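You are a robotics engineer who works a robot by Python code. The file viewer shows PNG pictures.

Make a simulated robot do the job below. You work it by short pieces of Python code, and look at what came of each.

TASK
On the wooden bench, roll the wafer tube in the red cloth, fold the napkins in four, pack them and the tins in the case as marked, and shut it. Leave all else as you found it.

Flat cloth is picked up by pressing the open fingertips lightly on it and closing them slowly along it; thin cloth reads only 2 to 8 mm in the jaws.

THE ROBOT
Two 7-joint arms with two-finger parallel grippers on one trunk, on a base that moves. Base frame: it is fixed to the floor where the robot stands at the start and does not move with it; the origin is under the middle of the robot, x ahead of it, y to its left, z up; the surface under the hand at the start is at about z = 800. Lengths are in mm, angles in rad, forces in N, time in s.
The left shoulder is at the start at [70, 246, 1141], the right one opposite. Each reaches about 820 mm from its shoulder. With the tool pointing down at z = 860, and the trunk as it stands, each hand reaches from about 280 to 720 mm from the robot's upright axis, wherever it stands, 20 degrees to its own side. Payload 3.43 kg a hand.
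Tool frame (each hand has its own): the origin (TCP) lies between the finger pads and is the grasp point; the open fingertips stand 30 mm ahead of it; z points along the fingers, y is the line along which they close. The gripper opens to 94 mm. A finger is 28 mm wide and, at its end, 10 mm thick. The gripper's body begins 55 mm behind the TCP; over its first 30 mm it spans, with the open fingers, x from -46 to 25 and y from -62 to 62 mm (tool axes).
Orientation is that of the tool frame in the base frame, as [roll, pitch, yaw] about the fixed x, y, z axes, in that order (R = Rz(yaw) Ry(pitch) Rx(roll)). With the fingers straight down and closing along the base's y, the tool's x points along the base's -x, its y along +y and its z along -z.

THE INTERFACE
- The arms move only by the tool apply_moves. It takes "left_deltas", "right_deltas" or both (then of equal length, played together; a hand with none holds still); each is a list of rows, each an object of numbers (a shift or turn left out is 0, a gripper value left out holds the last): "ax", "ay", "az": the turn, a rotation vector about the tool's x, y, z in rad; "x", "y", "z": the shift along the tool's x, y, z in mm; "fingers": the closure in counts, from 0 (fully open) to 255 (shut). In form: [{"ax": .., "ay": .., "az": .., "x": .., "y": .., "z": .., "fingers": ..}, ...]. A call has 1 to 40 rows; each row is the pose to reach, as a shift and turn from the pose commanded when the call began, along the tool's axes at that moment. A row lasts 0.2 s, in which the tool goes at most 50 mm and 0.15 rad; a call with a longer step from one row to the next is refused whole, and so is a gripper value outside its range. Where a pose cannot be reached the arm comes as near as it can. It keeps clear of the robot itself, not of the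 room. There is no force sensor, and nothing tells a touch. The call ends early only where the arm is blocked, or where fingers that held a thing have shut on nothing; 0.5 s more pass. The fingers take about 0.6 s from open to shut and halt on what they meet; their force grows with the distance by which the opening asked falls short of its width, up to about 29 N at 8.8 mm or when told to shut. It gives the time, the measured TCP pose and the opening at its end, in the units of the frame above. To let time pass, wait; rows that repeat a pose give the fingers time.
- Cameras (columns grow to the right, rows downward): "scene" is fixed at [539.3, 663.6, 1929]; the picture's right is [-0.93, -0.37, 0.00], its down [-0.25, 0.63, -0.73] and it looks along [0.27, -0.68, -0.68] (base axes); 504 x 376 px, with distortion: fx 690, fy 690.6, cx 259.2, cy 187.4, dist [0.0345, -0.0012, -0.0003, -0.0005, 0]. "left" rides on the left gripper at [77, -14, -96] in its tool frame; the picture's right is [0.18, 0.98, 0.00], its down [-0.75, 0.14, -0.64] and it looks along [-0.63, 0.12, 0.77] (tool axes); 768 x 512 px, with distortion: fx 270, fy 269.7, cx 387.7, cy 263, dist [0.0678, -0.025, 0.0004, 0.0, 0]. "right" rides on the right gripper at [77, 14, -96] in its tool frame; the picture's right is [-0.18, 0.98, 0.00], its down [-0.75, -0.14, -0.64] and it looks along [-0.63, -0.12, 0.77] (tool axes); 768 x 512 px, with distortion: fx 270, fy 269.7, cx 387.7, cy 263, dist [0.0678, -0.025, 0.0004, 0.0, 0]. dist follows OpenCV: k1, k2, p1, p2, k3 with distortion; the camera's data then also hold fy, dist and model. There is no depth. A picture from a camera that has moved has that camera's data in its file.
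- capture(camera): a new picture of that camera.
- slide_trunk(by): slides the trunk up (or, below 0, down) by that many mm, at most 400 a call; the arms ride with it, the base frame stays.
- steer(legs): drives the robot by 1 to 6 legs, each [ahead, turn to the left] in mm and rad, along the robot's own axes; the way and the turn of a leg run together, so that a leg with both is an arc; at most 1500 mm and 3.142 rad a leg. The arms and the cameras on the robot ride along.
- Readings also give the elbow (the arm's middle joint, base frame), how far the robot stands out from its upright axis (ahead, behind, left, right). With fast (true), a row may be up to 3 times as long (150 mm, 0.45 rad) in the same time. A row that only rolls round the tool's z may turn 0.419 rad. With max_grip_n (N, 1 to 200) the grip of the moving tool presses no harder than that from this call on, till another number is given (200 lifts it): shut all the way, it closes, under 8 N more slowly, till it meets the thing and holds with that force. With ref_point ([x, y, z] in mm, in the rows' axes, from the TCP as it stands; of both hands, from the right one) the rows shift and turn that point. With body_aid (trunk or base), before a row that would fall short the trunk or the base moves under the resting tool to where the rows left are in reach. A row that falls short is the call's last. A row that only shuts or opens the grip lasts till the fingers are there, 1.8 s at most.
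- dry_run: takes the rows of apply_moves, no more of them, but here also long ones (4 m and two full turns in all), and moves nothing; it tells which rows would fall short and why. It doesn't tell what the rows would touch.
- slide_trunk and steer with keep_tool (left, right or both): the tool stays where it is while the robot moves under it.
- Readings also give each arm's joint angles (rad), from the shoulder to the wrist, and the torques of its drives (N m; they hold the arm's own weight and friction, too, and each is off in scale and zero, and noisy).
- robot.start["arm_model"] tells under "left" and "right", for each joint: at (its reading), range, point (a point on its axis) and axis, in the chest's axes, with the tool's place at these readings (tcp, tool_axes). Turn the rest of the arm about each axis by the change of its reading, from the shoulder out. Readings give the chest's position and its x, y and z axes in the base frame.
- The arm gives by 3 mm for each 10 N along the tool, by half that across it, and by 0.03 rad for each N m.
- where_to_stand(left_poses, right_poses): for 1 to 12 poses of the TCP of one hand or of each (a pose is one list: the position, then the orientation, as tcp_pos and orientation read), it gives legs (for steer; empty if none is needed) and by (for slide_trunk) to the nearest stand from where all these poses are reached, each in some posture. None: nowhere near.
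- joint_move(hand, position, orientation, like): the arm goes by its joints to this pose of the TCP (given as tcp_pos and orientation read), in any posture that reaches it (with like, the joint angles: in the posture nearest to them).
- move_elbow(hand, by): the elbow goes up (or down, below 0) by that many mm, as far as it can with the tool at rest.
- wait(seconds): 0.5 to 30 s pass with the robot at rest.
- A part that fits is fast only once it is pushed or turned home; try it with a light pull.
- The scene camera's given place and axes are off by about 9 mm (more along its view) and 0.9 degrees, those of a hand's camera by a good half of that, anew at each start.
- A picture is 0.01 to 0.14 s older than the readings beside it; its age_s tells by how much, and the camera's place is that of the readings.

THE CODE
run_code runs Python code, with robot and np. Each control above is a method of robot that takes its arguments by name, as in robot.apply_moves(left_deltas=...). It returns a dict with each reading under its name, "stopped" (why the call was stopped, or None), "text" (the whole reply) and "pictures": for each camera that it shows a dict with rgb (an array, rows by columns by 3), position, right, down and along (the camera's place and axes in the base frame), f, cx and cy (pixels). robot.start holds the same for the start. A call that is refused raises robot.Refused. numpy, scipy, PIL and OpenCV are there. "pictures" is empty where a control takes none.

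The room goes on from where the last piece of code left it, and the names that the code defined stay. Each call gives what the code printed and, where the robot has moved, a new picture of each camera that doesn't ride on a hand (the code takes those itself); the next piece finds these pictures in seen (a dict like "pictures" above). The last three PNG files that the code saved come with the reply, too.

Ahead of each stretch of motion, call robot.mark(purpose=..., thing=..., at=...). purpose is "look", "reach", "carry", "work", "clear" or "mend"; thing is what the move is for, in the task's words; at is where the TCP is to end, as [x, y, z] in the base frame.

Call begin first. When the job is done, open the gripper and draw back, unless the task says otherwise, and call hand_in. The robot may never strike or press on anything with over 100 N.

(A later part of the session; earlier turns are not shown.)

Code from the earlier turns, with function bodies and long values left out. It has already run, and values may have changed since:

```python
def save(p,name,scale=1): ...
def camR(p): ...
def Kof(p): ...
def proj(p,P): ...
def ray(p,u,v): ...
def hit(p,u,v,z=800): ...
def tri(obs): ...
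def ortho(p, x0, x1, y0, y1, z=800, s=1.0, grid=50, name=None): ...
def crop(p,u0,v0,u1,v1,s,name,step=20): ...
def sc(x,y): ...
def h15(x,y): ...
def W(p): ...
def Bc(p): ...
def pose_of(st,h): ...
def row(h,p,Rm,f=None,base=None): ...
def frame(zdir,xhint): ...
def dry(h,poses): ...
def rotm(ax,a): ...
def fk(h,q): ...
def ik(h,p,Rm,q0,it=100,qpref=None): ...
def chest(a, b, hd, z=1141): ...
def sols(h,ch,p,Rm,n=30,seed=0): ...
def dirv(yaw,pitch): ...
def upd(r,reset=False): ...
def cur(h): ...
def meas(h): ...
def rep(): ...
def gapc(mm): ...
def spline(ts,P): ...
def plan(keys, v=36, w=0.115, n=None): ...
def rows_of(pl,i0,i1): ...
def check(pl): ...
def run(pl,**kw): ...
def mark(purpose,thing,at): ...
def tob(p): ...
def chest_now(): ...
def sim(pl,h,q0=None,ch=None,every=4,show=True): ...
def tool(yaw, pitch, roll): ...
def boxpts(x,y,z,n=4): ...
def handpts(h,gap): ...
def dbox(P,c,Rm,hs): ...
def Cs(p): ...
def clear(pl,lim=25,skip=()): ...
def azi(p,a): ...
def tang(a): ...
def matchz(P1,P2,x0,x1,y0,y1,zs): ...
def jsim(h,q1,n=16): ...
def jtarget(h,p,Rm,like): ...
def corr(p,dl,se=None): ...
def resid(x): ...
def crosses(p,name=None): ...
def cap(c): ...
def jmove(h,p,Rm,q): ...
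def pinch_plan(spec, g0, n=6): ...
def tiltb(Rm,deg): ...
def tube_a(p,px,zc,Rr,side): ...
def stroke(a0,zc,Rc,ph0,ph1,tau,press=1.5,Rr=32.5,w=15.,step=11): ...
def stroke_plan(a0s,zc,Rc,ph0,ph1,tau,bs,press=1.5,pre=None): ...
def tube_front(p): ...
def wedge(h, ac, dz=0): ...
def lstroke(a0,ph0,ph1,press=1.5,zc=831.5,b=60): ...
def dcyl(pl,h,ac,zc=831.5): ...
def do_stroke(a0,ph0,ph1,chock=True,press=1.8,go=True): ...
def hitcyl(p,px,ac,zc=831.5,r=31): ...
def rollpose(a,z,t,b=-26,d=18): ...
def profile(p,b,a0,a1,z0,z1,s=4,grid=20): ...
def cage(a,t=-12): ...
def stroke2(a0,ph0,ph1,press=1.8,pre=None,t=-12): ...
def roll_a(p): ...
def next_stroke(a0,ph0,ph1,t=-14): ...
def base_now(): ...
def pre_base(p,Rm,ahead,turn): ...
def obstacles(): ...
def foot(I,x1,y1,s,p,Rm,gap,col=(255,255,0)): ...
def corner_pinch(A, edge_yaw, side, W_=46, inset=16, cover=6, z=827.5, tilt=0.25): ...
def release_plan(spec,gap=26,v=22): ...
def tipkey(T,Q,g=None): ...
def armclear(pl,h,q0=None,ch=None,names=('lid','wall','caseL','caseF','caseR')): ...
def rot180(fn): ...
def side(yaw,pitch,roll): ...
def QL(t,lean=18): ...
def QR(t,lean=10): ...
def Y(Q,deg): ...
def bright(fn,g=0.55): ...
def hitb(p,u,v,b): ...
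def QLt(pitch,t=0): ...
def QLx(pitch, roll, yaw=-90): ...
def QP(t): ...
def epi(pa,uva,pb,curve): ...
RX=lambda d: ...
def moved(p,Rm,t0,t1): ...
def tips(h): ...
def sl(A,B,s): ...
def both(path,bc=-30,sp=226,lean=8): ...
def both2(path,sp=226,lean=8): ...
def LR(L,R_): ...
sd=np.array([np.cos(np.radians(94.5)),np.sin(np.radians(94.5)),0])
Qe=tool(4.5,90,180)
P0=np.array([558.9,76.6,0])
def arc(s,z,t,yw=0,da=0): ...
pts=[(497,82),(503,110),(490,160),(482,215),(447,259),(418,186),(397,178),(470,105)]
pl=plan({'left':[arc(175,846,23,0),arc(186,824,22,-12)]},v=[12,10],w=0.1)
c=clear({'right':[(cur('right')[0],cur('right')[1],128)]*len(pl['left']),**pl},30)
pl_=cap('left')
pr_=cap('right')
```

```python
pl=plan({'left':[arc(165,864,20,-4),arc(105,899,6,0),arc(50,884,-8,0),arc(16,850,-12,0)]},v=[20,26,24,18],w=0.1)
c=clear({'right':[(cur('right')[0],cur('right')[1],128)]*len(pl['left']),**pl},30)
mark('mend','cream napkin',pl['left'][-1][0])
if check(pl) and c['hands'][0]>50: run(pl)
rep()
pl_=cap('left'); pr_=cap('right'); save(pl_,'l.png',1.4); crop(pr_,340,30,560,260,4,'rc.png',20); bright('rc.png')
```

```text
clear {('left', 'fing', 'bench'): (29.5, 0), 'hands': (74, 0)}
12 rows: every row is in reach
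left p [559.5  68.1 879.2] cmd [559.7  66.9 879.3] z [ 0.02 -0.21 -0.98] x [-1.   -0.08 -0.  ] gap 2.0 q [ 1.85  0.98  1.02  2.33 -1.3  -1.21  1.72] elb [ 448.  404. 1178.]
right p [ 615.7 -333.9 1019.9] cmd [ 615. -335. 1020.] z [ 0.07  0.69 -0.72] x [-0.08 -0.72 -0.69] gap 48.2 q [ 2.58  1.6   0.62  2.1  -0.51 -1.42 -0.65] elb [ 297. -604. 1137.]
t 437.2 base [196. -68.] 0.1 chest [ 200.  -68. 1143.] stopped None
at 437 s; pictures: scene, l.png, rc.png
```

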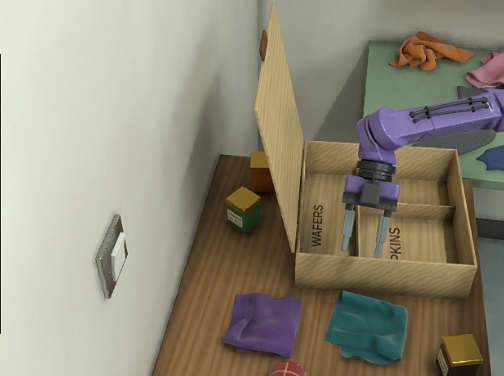

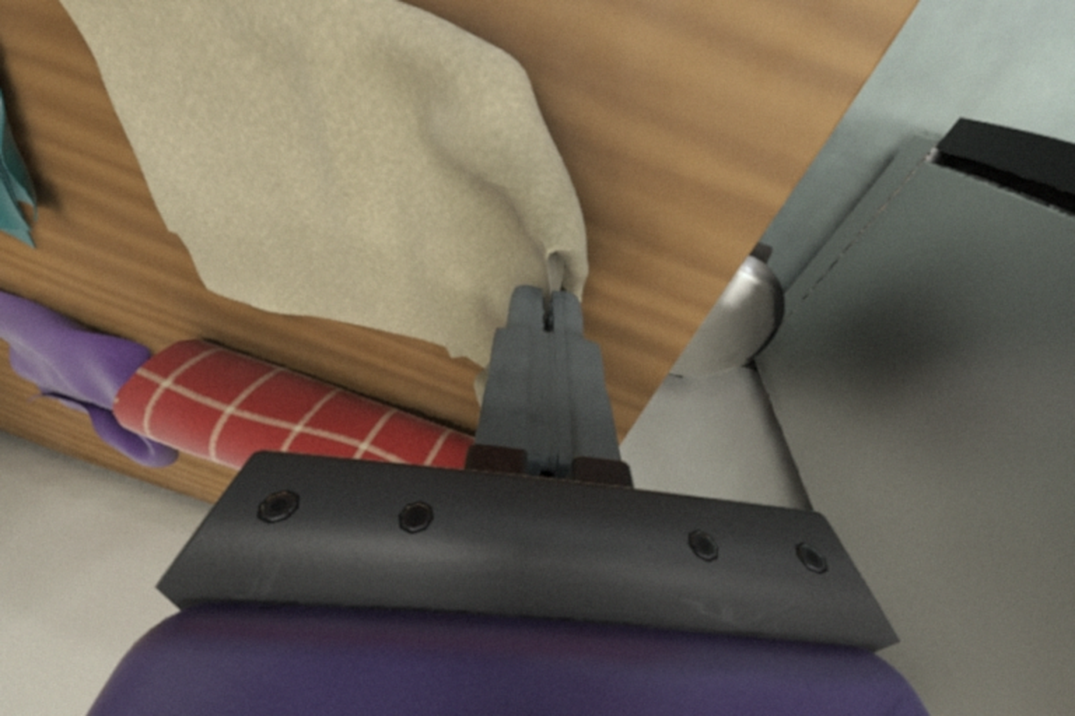

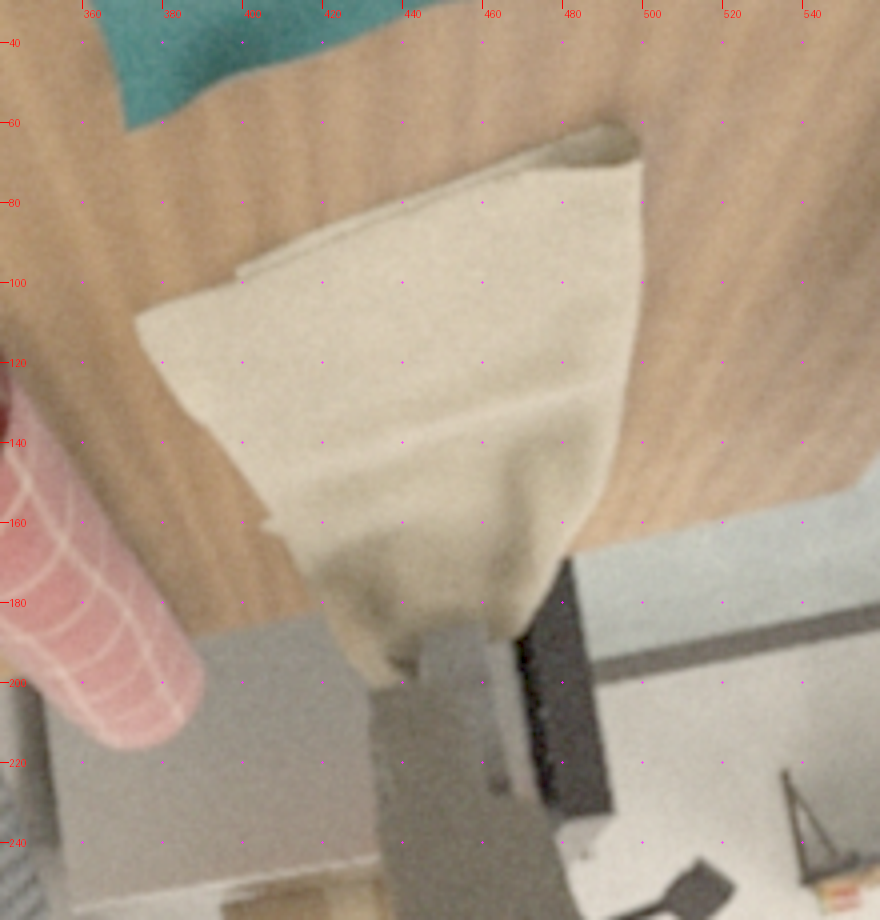

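```python
g0=54
Qn=tool(4.5,68,180); Qf=tool(184.5,86,180)
Tn=np.array([519,-151.,0])+sd*g0/2; Tf=np.array([602,-145.,0])+sd*g0/2
zn=800+14*np.sin(np.radians(22)); zf=800+14*np.sin(np.radians(4))
kl=[([560,72,892],tool(4.5,86,180),30),([570,70,950],tool(-35,88,180),40),([590,10,965],tool(-100,88,180),50),([602,-85,925],tool(-160,87,180),g0),tipkey(Tf+[0,0,zf+35],Qf,g0)]
kr=[([612,-333,1020],tool(82,47,180),50),([580,-300,1005],tool(62,56,180),52),([535,-225,965],tool(35,66,180),g0),([508,-148,915],tool(12,69,180),g0),tipkey(Tn+[0,0,zn+35],Qn,g0)]
pl=plan({'left':kl,'right':kr},v=32,w=0.14,n=[2,0,0,0,0])
c=clear(pl,30); sim(pl,'left'); sim(pl,'right'); check(pl)
pl0_=plan({'left':[tipkey(Tf+[0,0,zf-1],Qf,g0)],'right':[tipkey(Tn+[0,0,zn-1],Qn,g0)]},v=900,w=5) if False else None
e={'left':[(Tf+[0,0,zf]-30*Qf[:,2],Qf,gapc(g0))],'right':[(Tn+[0,0,zn]-30*Qn[:,2],Qn,gapc(g0))]}
clear(e,40)
```

```text
clear {'hands': (31, 25)}
0 [560.  70. 884.] [ 1.9   0.9   1.01  2.33 -1.29 -1.3   1.83] [ 463.  390. 1191.] 0.0 0.0
4 [565.  71. 931.] [ 1.99  0.87  1.09  2.32 -1.09 -1.49  1.48] [ 464.  383. 1215.] 0.0 0.0
8 [574.  65. 956.] [ 1.96  0.87  1.2   2.27 -0.97 -1.58  0.95] [ 466.  382. 1212.] 0.0 0.0
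12 [584.  37. 963.] [ 1.88  0.77  1.3   2.19 -0.93 -1.64  0.49] [ 487.  361. 1205.] 0.0 0.0
16 [592.   1. 964.] [ 1.79  0.65  1.39  2.09 -0.91 -1.7   0.05] [ 512.  331. 1192.] 0.0 0.0
20 [599. -48. 948.] [ 1.66  0.48  1.47  1.94 -0.93 -1.76 -0.4 ] [ 539.  286. 1165.] 0.0 0.0
24 [602. -98. 907.] [ 1.51  0.29  1.5   1.77 -1.03 -1.8  -0.84] [ 554.  234. 1123.] 0.0 0.0
26 [ 602. -118.  866.] [ 1.4   0.21  1.49  1.67 -1.12 -1.78 -1.04] [ 554.  211. 1092.] 0.0 0.0
0 [ 614. -334. 1020.] [ 2.58  1.62  0.62  2.11 -0.53 -1.43 -0.62] [ 294. -604. 1133.] 0.0 0.0
4 [ 594. -316. 1013.] [ 2.56  1.73  0.69  2.32 -0.83 -1.41 -0.2 ] [ 276. -603. 1108.] 0.0 0.0
8 [ 569. -285.  997.] [ 2.51  1.7   0.71  2.49 -1.12 -1.36  0.27] [ 278. -603. 1114.] 12.6 0.03
12 [ 548. -252.  980.] [ 2.48  1.54  0.69  2.49 -1.33 -1.31  0.74] [ 306. -603. 1151.] 67.5 0.16
16 [ 531. -216.  960.] [ 2.42  1.2   0.72  2.49 -1.49 -1.22  1.29] [ 370. -576. 1222.] 92.5 0.21
20 [ 515. -176.  938.] [ 2.31  0.79  0.85  2.49 -1.58 -1.18  1.86] [ 447. -504. 1276.] 79.1 0.18
24 [ 507. -139.  899.] [ 2.15  0.42  0.91  2.49 -1.65 -1.23  2.36] [ 510. -410. 1278.] 22.7 0.05
26 [ 506. -125.  868.] [ 2.05  0.28  0.89  2.47 -1.72 -1.27  2.57] [ 531. -370. 1259.] 0.0 0.0
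27 rows: right hand would fall short: row 10, 11, 12, 13, 14, 15, 16, 17, 18, 19, 20, 21, 22, 23, 24, 25, 26, 27 (row 10: joint 4 at its end (1 is at the shoulder); short by 12.0 mm and 0.052 rad; another posture of the arm reaches the last pose; with body_aid the robot looks for a place from which the rows are in reach)
clear {('left', 'fing', 'bench'): (0.0, 0), ('left', 'cam', 'roll'): (39.6, 0), ('right', 'fing', 'bench'): (0.0, 0), ('right', 'fing', 'oolong'): (39.6, 0), ('right', 'body', 'oolong'): (20.8, 0), 'hands': (33, 0)}
at 437 s; pictures: scene
```

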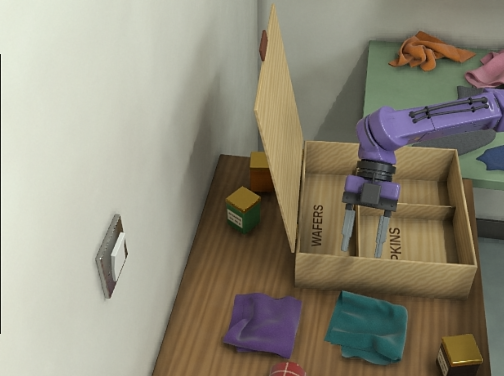

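```python
for ln,lf in [(18,5),(16,6),(14,8)]:
    Qn=tool(4.5,90-ln,180); Qf=tool(184.5,90-lf,180)
    zn=800+14*np.sin(np.radians(ln)); zf=800+14*np.sin(np.radians(lf))
    kl=[([560,72,892],tool(4.5,86,180),30),([575,80,945],tool(-35,88,180),40),([600,60,955],tool(-100,88,180),50),([618,-50,925],tool(-160,87,180),g0),tipkey(Tf+[0,0,zf+35],Qf,g0),tipkey(Tf+[0,0,zf],Qf,g0),tipkey(Tf+[20,60,1070],Qf,g0)]
    kr=[([612,-333,1018],tool(82,47,180),50),([590,-290,985],tool(64,62,180),52),([552,-215,930],tool(36,78,180),g0),([516,-150,888],tool(12,77,180),g0),tipkey(Tn+[0,0,zn+35],Qn,g0),tipkey(Tn+[0,0,zn],Qn,g0),tipkey(Tn+[20,60,1070],Qn,g0)]
    pl=plan({'left':kl,'right':kr},v=32,w=0.14,n=[2,0,0,0,0,0,0])
    print(ln,lf); c=clear(pl,20); check(pl)
```

```text
18 5
clear {('left', 'fing', 'bench'): (-0.0, 28), ('right', 'fing', 'bench'): (-0.0, 28), 'hands': (25, 37)}
38 rows: every row is in reach
16 6
clear {('left', 'fing', 'bench'): (-0.0, 28), ('right', 'fing', 'bench'): (0.0, 28), 'hands': (22, 37)}
38 rows: every row is in reach
14 8
clear {('left', 'fing', 'bench'): (0.0, 28), ('right', 'fing', 'bench'): (0.0, 28), 'hands': (21, 37)}
38 rows: every row is in reach
at 437 s; pictures: scene
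```

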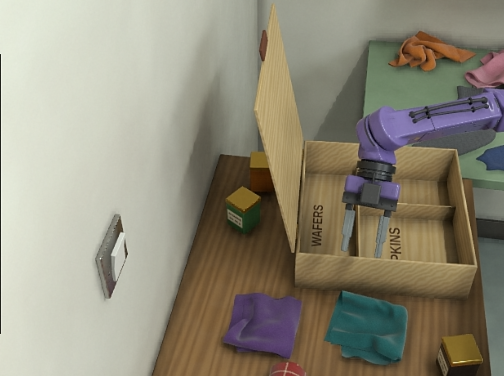

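```python
ln,lf=18,5
Qn=tool(4.5,90-ln,180); Qf=tool(184.5,90-lf,180)
Tn=np.array([517,-151.,0])+sd*g0/2; Tf=np.array([602,-145.,0])+sd*g0/2
zn=800+14*np.sin(np.radians(ln)); zf=800+14*np.sin(np.radians(lf))
kl=[([560,72,884],tool(4.5,86,180),32),([575,80,945],tool(-35,88,180),40),([602,60,955],tool(-100,88,180),50),([622,-50,925],tool(-160,87,180),g0),tipkey(Tf+[0,0,zf+35],Qf,g0)]
kr=[([612,-333,1018],tool(82,47,180),50),([590,-290,985],tool(64,62,180),52),([552,-215,930],tool(36,78,180),g0),([515,-150,888],tool(12,77,180),g0),tipkey(Tn+[0,0,zn+35],Qn,g0)]
pl=plan({'left':kl,'right':kr},v=32,w=0.14,n=[3,0,0,0,0])
c=clear(pl,30)
mark('mend','cream napkin',pl['left'][-1][0])
if check(pl) and c['hands'][0]>20 and all(v[0]>15 for v in c.values()): run(pl)
rep()
pl_=cap('left'); pr_=cap('right'); save(pl_,'l.png',1.4); save(pr_,'r.png',1.4)
```

```text
clear {'hands': (28, 27)}
28 rows: every row is in reach
left p [ 601.8 -117.8  866.3] cmd [ 602.5 -117.9  866.1] z [-0.09 -0.01 -1.  ] x [ 0.99  0.08 -0.09] gap 54.9 q [ 1.45  0.21  1.46  1.66 -1.08 -1.74 -1.07] elb [ 556.  209. 1102.]
right p [ 506.3 -124.1  867.4] cmd [ 505.6 -124.8  867.9] z [ 0.31  0.02 -0.95] x [-0.95 -0.08 -0.31] gap 54.2 q [ 2.18  0.2   0.84  2.44 -1.64 -1.06  2.46] elb [ 518. -348. 1291.]
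t 443.2 base [196. -68.] 0.1 chest [ 200.  -68. 1142.] stopped None
at 443 s; pictures: scene, l.png, r.png
```

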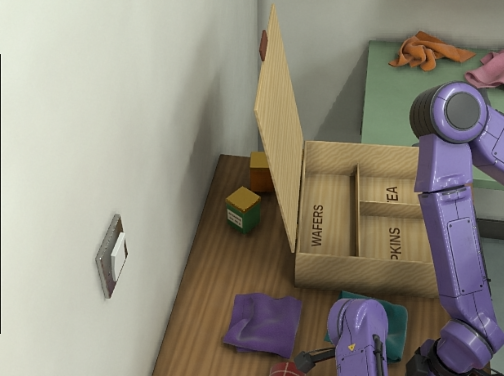

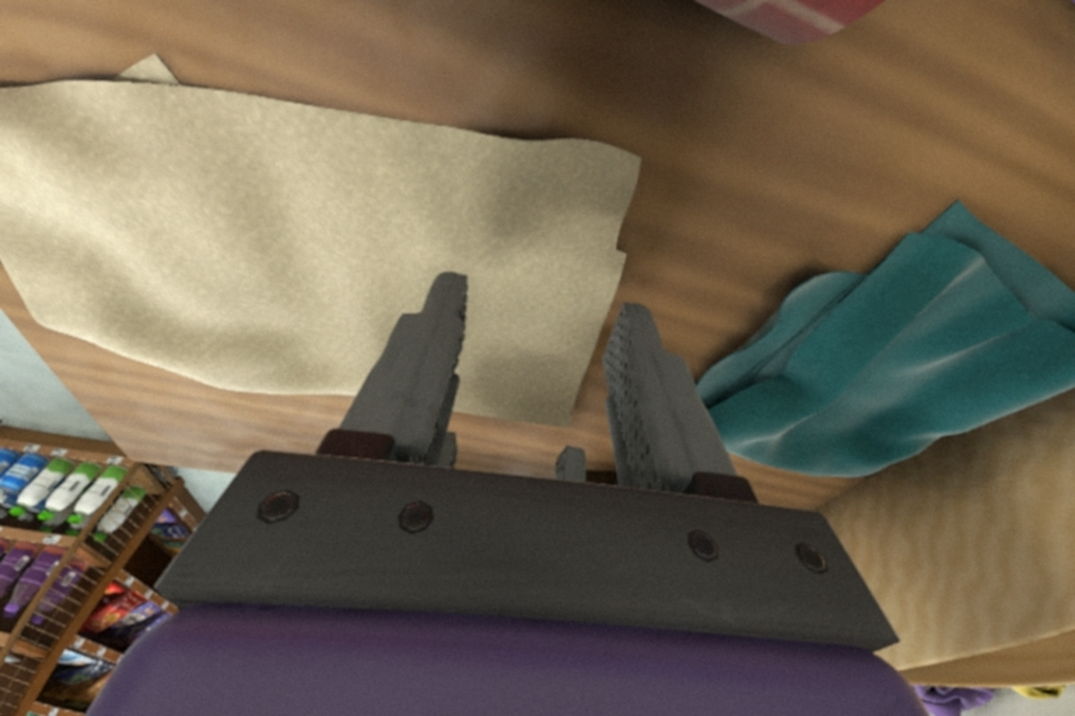

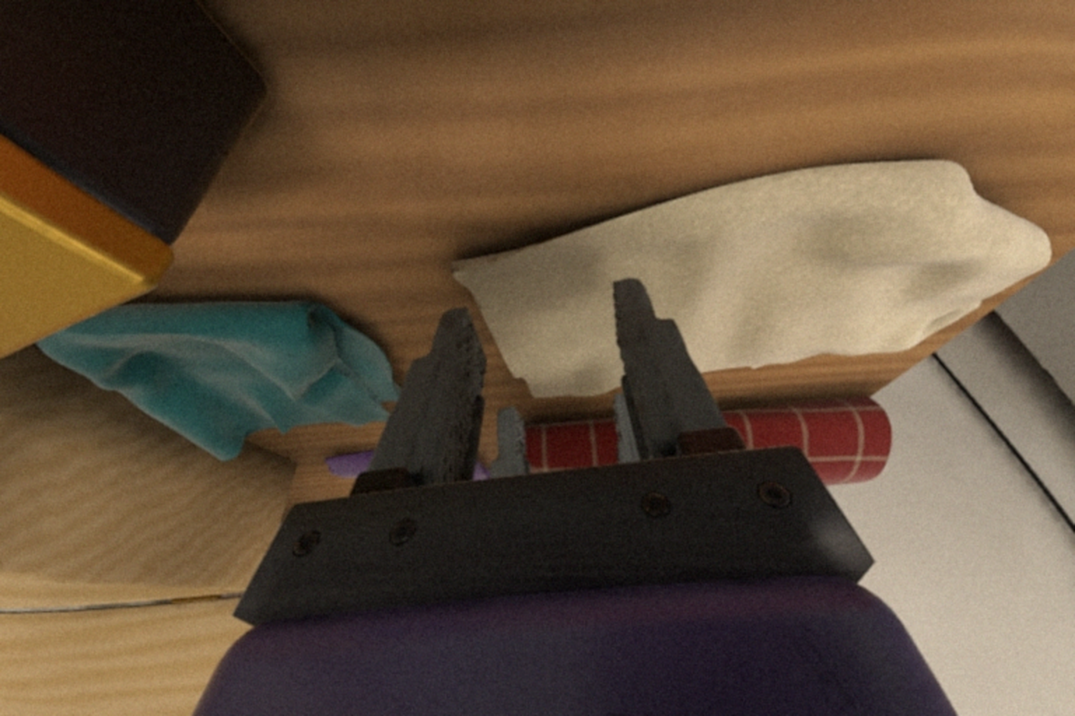

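```python
from PIL import Image, ImageDraw
def footimg(p,a0,a1,b0,b1,z,s,feet,name,grid=20,gain=1.0):
    ortho(p,a0,a1,b0,b1,z,s,grid,name); im=Image.open(name).convert('RGB')
    if gain!=1: im=Image.fromarray(np.clip(np.array(im)*gain,0,255).astype('uint8'))
    d=ImageDraw.Draw(im)
    for T,Q,g in feet:
        for sg in (-1,1):
            pts=[T+Q[:,0]*x+Q[:,1]*sg*y for x,y in [(-14,g/2),(14,g/2),(14,g/2+10),(-14,g/2+10),(-14,g/2)]]
            d.line([((b1-q[1])*s,(a1-q[0])*s) for q in pts],fill=(255,0,0),width=1)
    im.save(name)
feet=[(Tn,Qn,g0),(Tf,Qf,g0)]
footimg(pl_,480,680,-190,-30,802,5,feet,'o1.png'); footimg(pr_,480,680,-190,-30,802,5,feet,'o2.png',gain=1.3)
ortho(pr_,450,700,-200,150,803,2.5,50,'o3.png')
```

```text
at 443 s; pictures: o1.png, o2.png, o3.png
```

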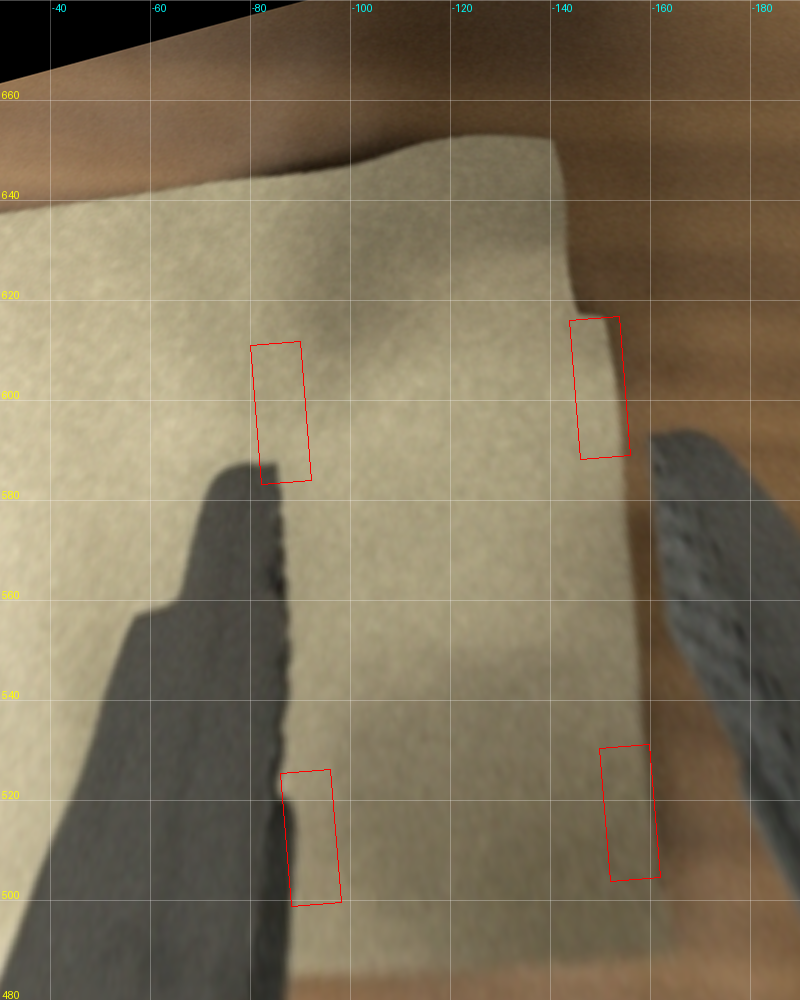

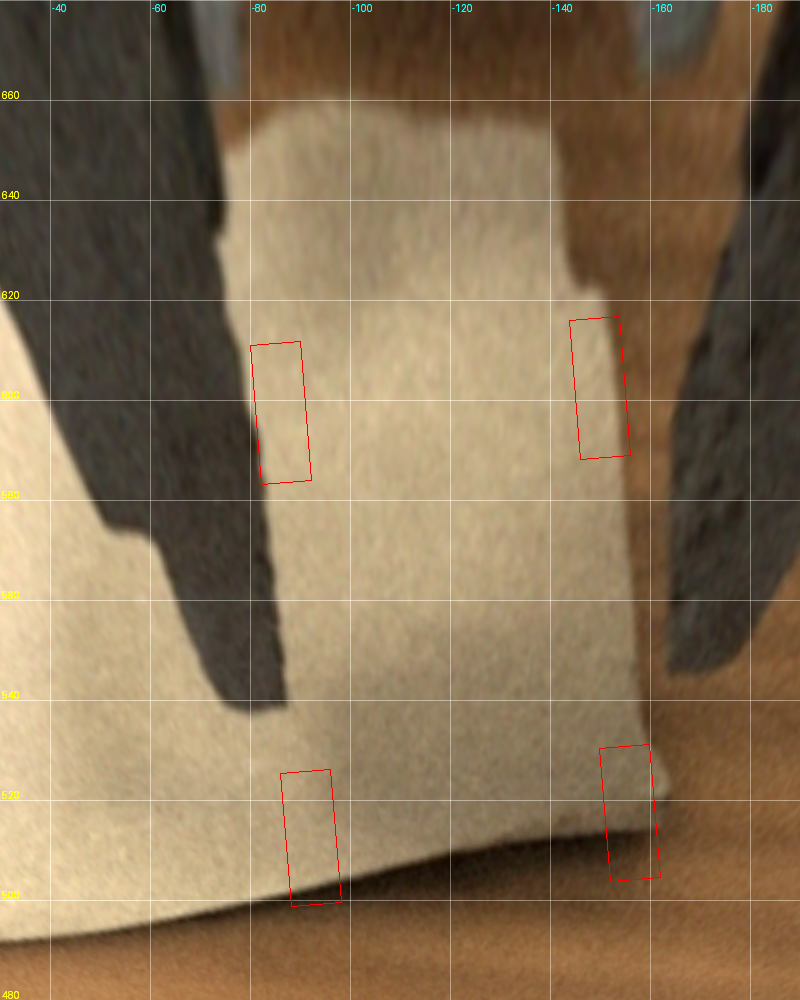

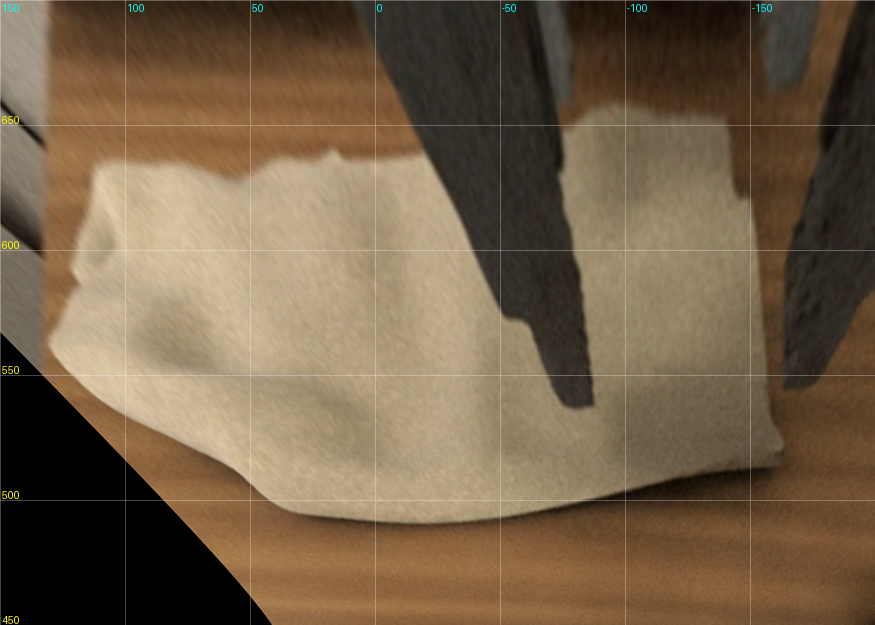

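```python
g0=58
Tn=np.array([516.5,-150.,0])+sd*g0/2; Tf=np.array([601.5,-145.7,0])+sd*g0/2
pl=plan({'left':[tipkey(Tf+[0,0,zf+8],Qf,g0),tipkey(Tf+[0,0,zf-2.2],Qf,g0)],'right':[tipkey(Tn+[0,0,zn+8],Qn,g0),tipkey(Tn+[0,0,zn-2.2],Qn,g0)]},v=[15,5.5])
c=clear(pl,20)
mark('reach','cream napkin',pl['left'][-1][0])
if check(pl): run(pl)
rep()
pl_=cap('left'); pr_=cap('right'); crop(pl_,280,100,500,320,4,'lc.png'); crop(pr_,280,100,500,320,4,'rc.png'); bright('rc.png')
```

```text
clear {('left', 'fing', 'bench'): (-2.2, 3), ('right', 'fing', 'bench'): (-2.2, 3), 'hands': (28, 2)}
4 rows: every row is in reach
left p [ 601.7 -116.3  832.4] cmd [ 601.8 -116.6  828.9] z [-0.09 -0.01 -1.  ] x [ 0.99  0.08 -0.09] gap 57.9 q [ 1.37  0.2   1.43  1.63 -1.17 -1.7  -1.11] elb [ 552.  208. 1081.]
right p [ 505.6 -121.   833.9] cmd [ 505.  -121.8  830.7] z [ 0.31  0.02 -0.95] x [-0.95 -0.08 -0.31] gap 58.2 q [ 2.08  0.13  0.78  2.39 -1.77 -1.06  2.56] elb [ 533. -330. 1266.]
t 444.4 base [196. -68.] 0.1 chest [ 199.  -68. 1142.] stopped None
at 444 s; pictures: scene, lc.png, rc.png
```

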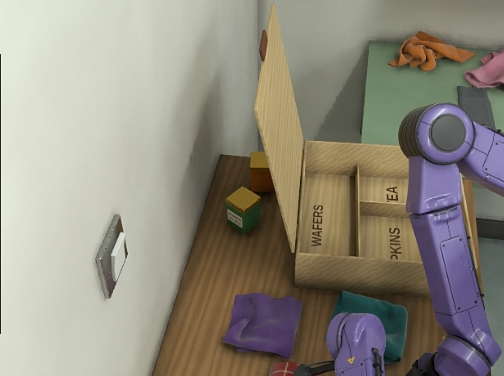

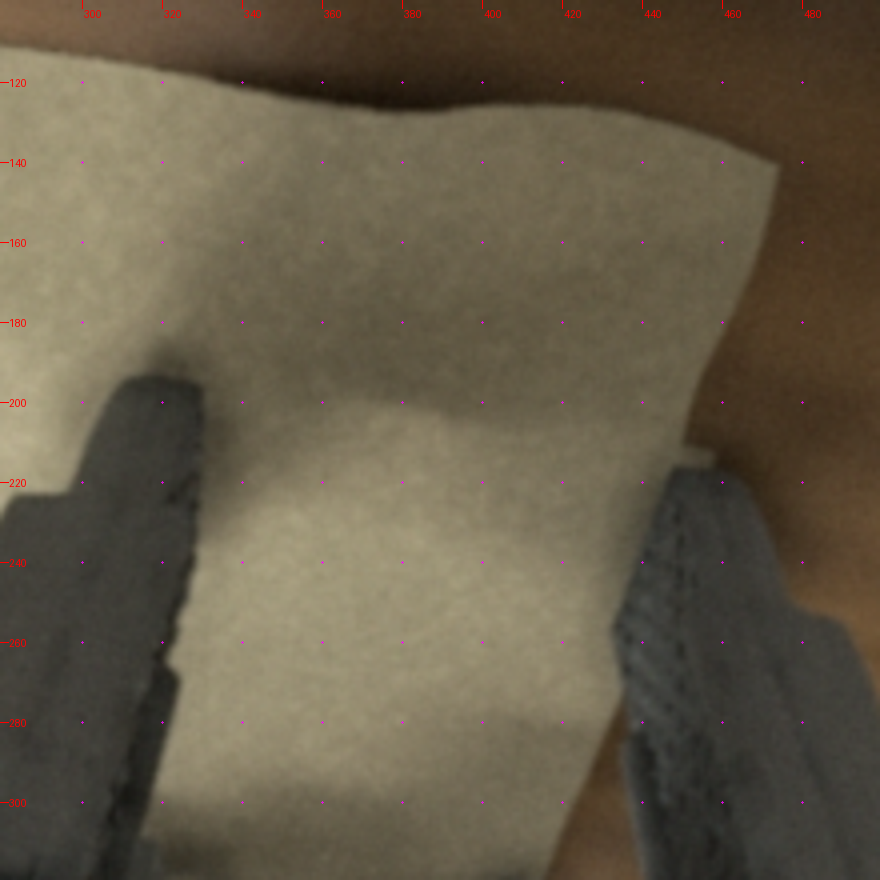

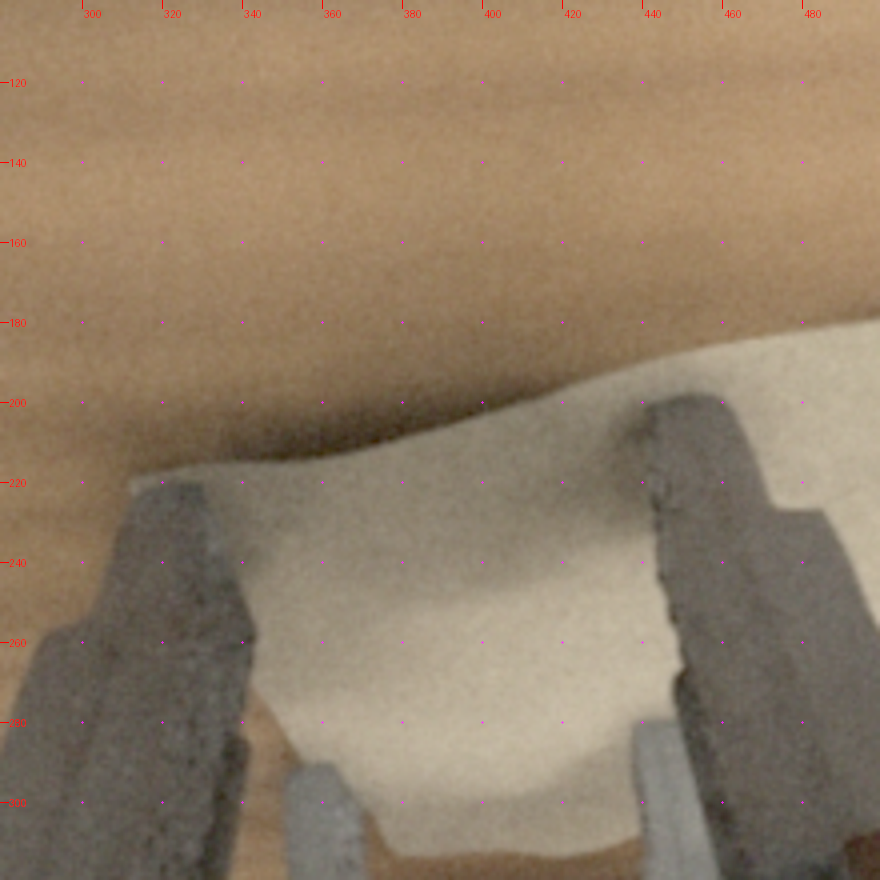

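```python
mark('work','cream napkin',cur('left')[0]+sd*27)
pl=pinch_plan({'left':sd*(g0-3)/2,'right':sd*(g0-3)/2},g0,n=8)
first={h:o[:6] for h,o in pl.items()}; rest={h:o[6:] for h,o in pl.items()}
run(first,max_grip_n=25); rep()
pl_=cap('left'); pr_=cap('right'); crop(pl_,280,80,500,320,4,'lc.png'); crop(pr_,280,100,500,320,4,'rc.png'); bright('rc.png')
```

```text
left p [ 600.1 -101.2  832.4] cmd [ 600.5 -100.1  828.9] z [-0.08 -0.01 -1.  ] x [ 0.99  0.07 -0.08] gap 24.1 q [ 1.38  0.26  1.42  1.69 -1.18 -1.68 -1.12] elb [ 551.  225. 1084.]
right p [ 504.  -105.8  833.9] cmd [ 503.7 -105.4  830.7] z [ 0.31  0.02 -0.95] x [-0.95 -0.08 -0.31] gap 25.0 q [ 2.07  0.08  0.82  2.35 -1.73 -1.07  2.56] elb [ 535. -315. 1264.]
t 446.2 base [196. -68.] 0.1 chest [ 199.  -69. 1142.] stopped None
at 446 s; pictures: scene, lc.png, rc.png
```

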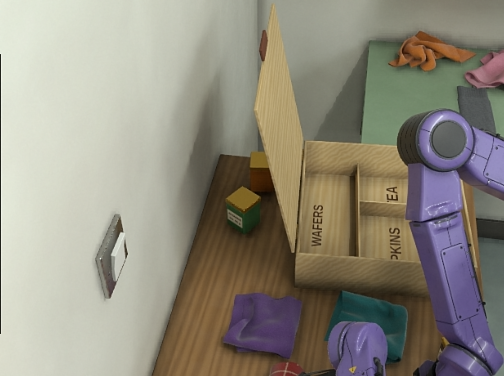

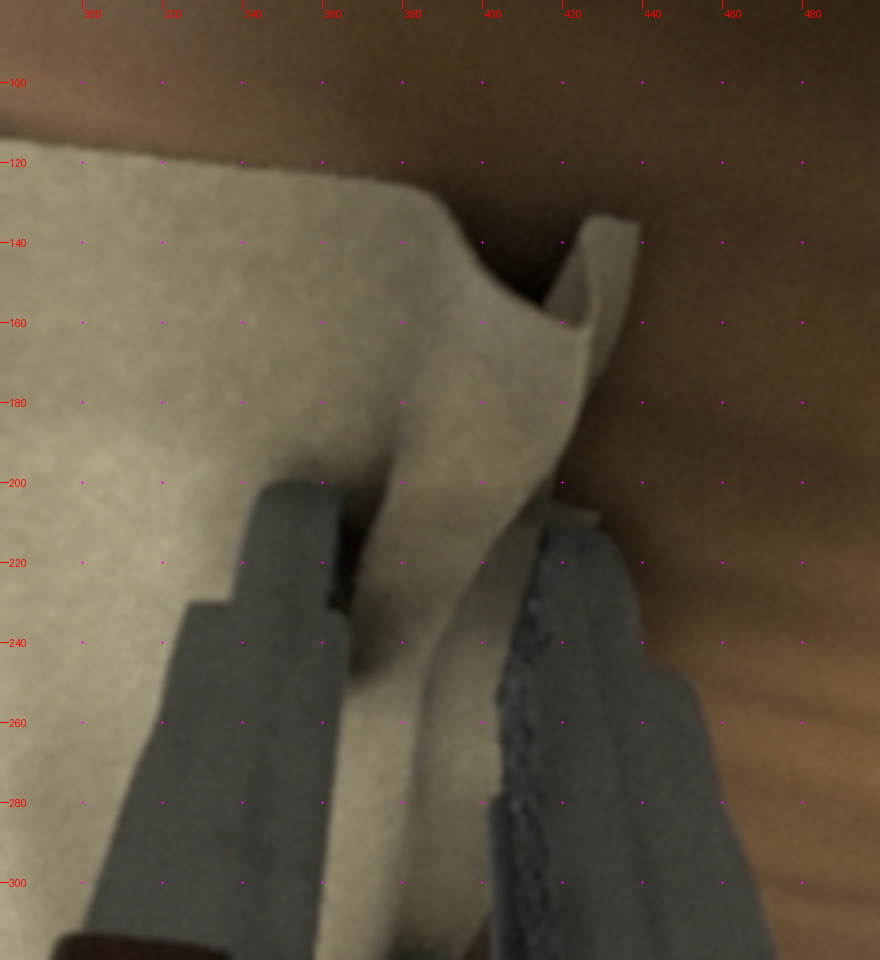

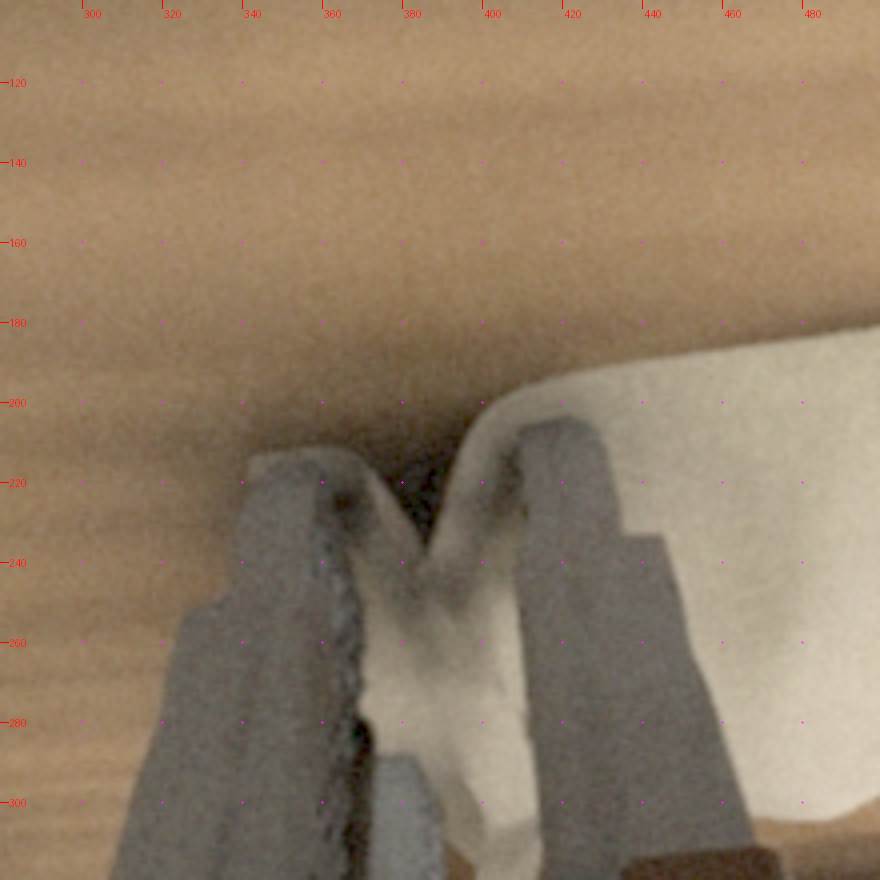

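```python
run(rest,max_grip_n=25); rep()
TL,TR=tips('left'),tips('right'); print(TL,TR)
def two(path):
    # path: (shift along strip, z of tips, tilt about a (+ = fingers toward +b), shift in a)
    kl=[];kr=[]
    for k in path:
        s,z,t=k[:3]; da=k[3] if len(k)>3 else 0; g=k[4] if len(k)>4 else None
        Rm=rotm([1,0,0],np.radians(t))
        kl.append(tipkey([TL[0]+da,TL[1]+s,z+zf-800],Rm@Qf,g)); kr.append(tipkey([TR[0]+da,TR[1]+s,z+zf-800+1],Rm@Qn,g))
    return {'left':kl,'right':kr}
pl=plan(two([(4,830,0,0),(22,880,0,2)]),v=[14,22])
c=clear(pl,20)
mark('work','cream napkin',pl['left'][-1][0])
if check(pl): run(pl)
rep()
pl_=cap('left'); pr_=cap('right'); save(pl_,'l.png',1.4); save(pr_,'r.png',1.4); crop(pl_,240,40,500,300,3.5,'lc.png')
```

```text
left p [599.3 -90.1 832.5] cmd [599.7 -89.2 828.9] z [-0.09 -0.01 -1.  ] x [ 0.99  0.07 -0.09] gap 10.7 q [ 1.39  0.29  1.42  1.72 -1.18 -1.67 -1.12] elb [ 550.  234. 1086.]
right p [503.1 -94.3 833.9] cmd [502.8 -94.4 830.7] z [ 0.31  0.02 -0.95] x [-0.95 -0.08 -0.32] gap 3.1 q [ 2.07  0.04  0.84  2.32 -1.7  -1.08  2.57] elb [ 535. -304. 1263.]
t 447.2 base [196. -68.] 0.1 chest [ 199.  -68. 1142.] stopped None
[597.07 -89.37 799.02] [512.07 -93.67 802.13]
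clear {('left', 'fing', 'bench'): (5.2, 0), ('right', 'fing', 'bench'): (4.6, 0), 'hands': (27, 3)}
6 rows: every row is in reach
left p [601.9 -66.9 911.5] cmd [601.7 -67.2 911.1] z [-0.09 -0.   -1.  ] x [ 0.99  0.07 -0.09] gap 10.5 q [ 1.55  0.39  1.48  1.83 -0.97 -1.79 -1.07] elb [ 549.  260. 1134.]
right p [505.7 -71.5 911. ] cmd [504.8 -72.4 910.8] z [ 0.31  0.02 -0.95] x [-0.95 -0.07 -0.31] gap 3.0 q [ 2.24  0.12  1.03  2.34 -1.35 -1.12  2.39] elb [ 507. -322. 1311.]
t 449.1 base [196. -68.] 0.1 chest [ 200.  -68. 1142.] stopped None
at 449 s; pictures: scene, l.png, r.png, lc.png
```

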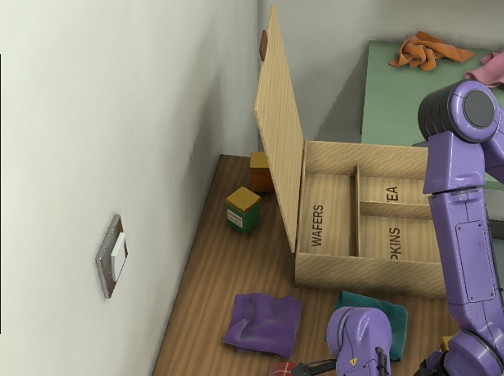

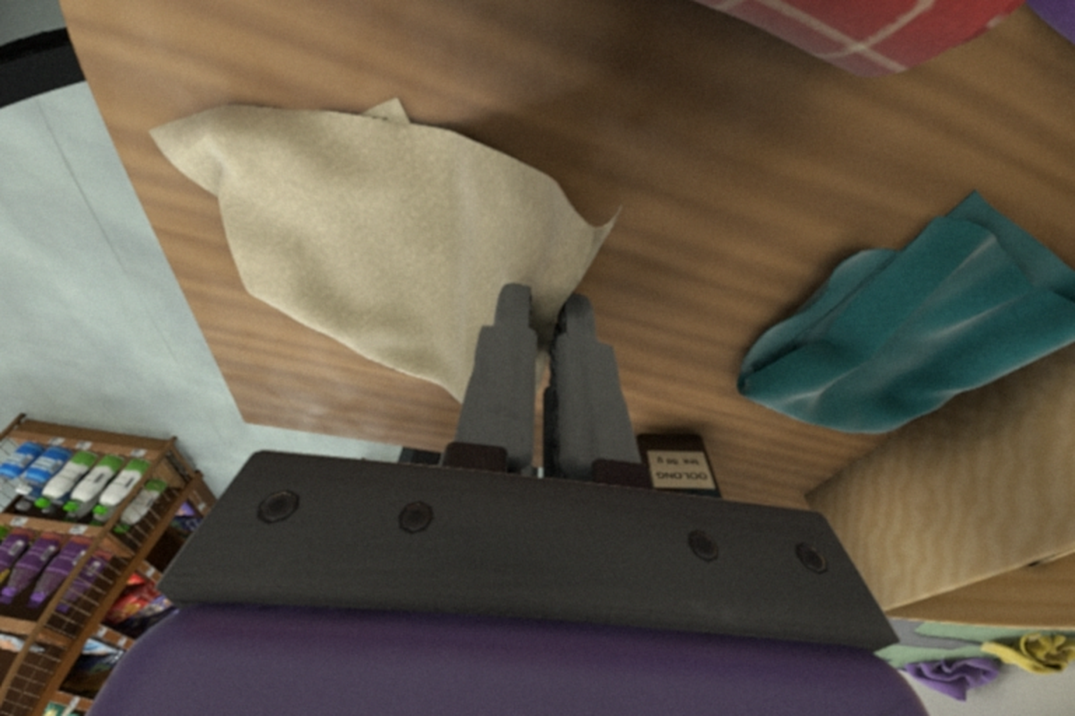

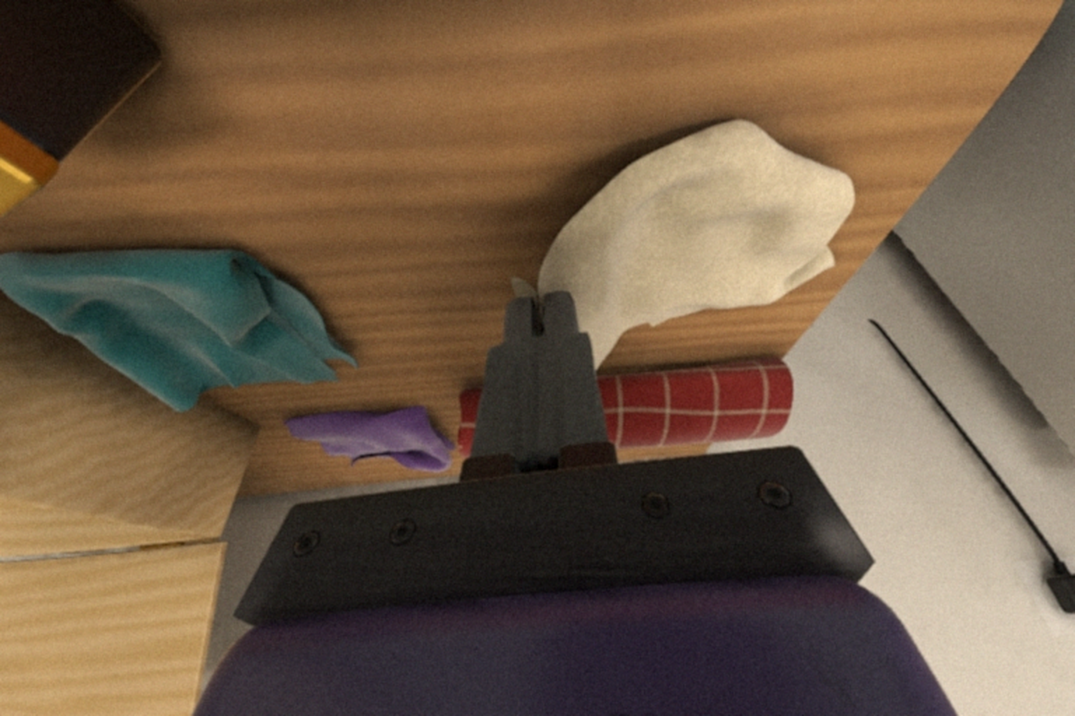

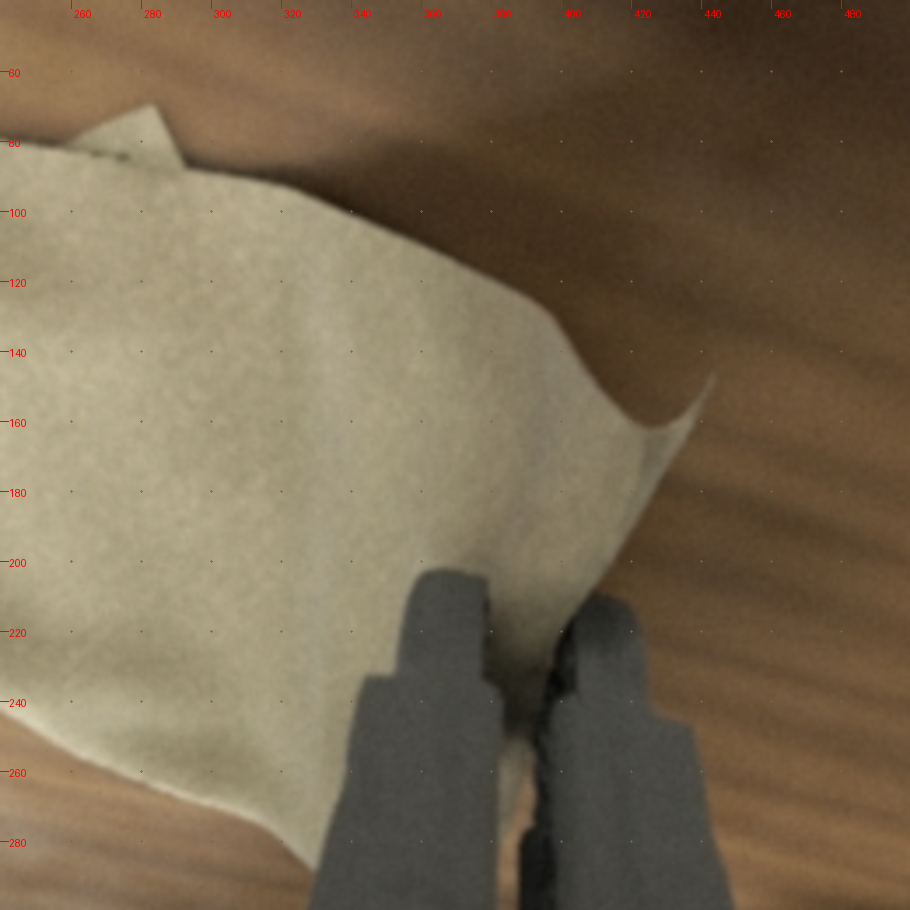

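```python
pl=plan(two([(52,950,0,8),(70,1010,0,14),(72,1062,0,16)]),v=[26,26,22])
c=clear(pl,20)
mark('mend','cream napkin',pl['left'][-1][0])
if check(pl): run(pl)
rep()
pl_=cap('left'); pr_=cap('right'); save(pl_,'l.png',1.4); save(pr_,'r.png',1.4)
```

```text
clear {'hands': (27, 2)}
9 rows: every row is in reach
left p [ 615.3  -16.8 1093.7] cmd [ 615.7  -17.2 1093.1] z [-0.09 -0.01 -1.  ] x [ 0.99  0.07 -0.09] gap 10.5 q [ 1.93  0.52  1.58  1.8  -0.42 -2.1  -1.03] elb [ 518.  297. 1236.]
right p [ 519.6  -20.9 1092.4] cmd [ 518.8  -22.4 1092.8] z [ 0.31  0.02 -0.95] x [-0.95 -0.07 -0.31] gap 3.0 q [ 2.47  0.22  1.37  2.08 -0.66 -1.47  2.08] elb [ 455. -348. 1365.]
t 451.3 base [196. -68.] 0.1 chest [ 200.  -68. 1142.] stopped None
at 451 s; pictures: scene, l.png, r.png
```

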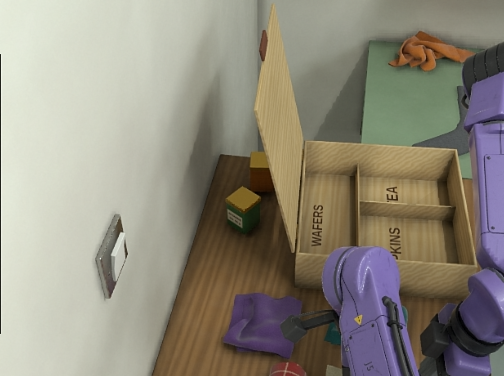

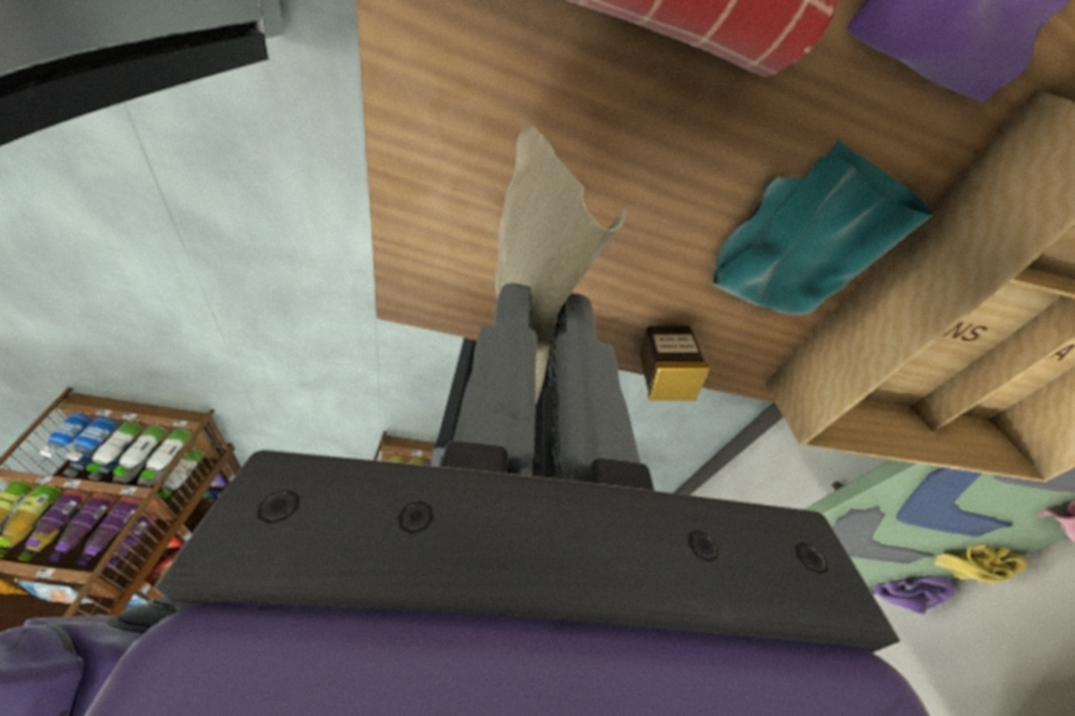

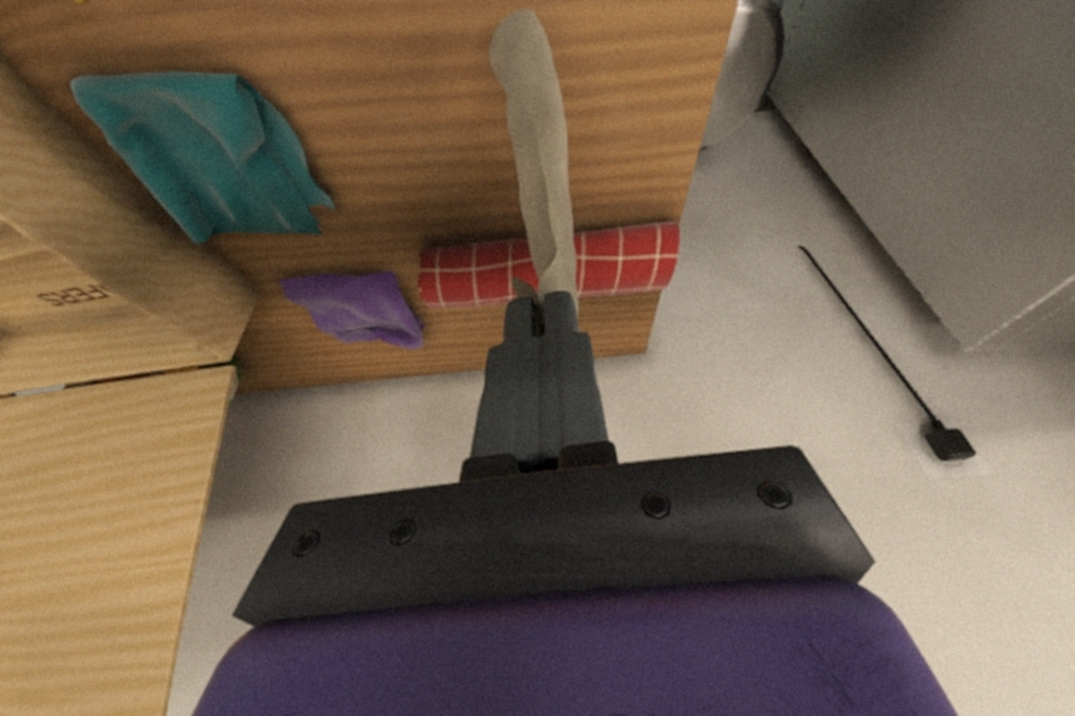

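```python
crop(pl_,330,70,470,260,5,'lc.png',10); crop(pr_,320,0,450,250,4,'rc.png',10); bright('rc.png')
for z in (830,850,870,900): print(z,hit(pl_,380,90,z).round(),hit(pr_,372,8,z).round(),hit(pr_,350,30,z).round())
```

```text
830 [619.  -3. 830.] [504. -17. 830.] [517. -40. 830.]
850 [624.  -3. 850.] [499. -17. 850.] [511. -39. 850.]
870 [628.  -2. 870.] [493. -17. 870.] [504. -37. 870.]
900 [635.  -2. 900.] [484. -16. 900.] [495. -35. 900.]
at 451 s; pictures: lc.png, rc.png
```

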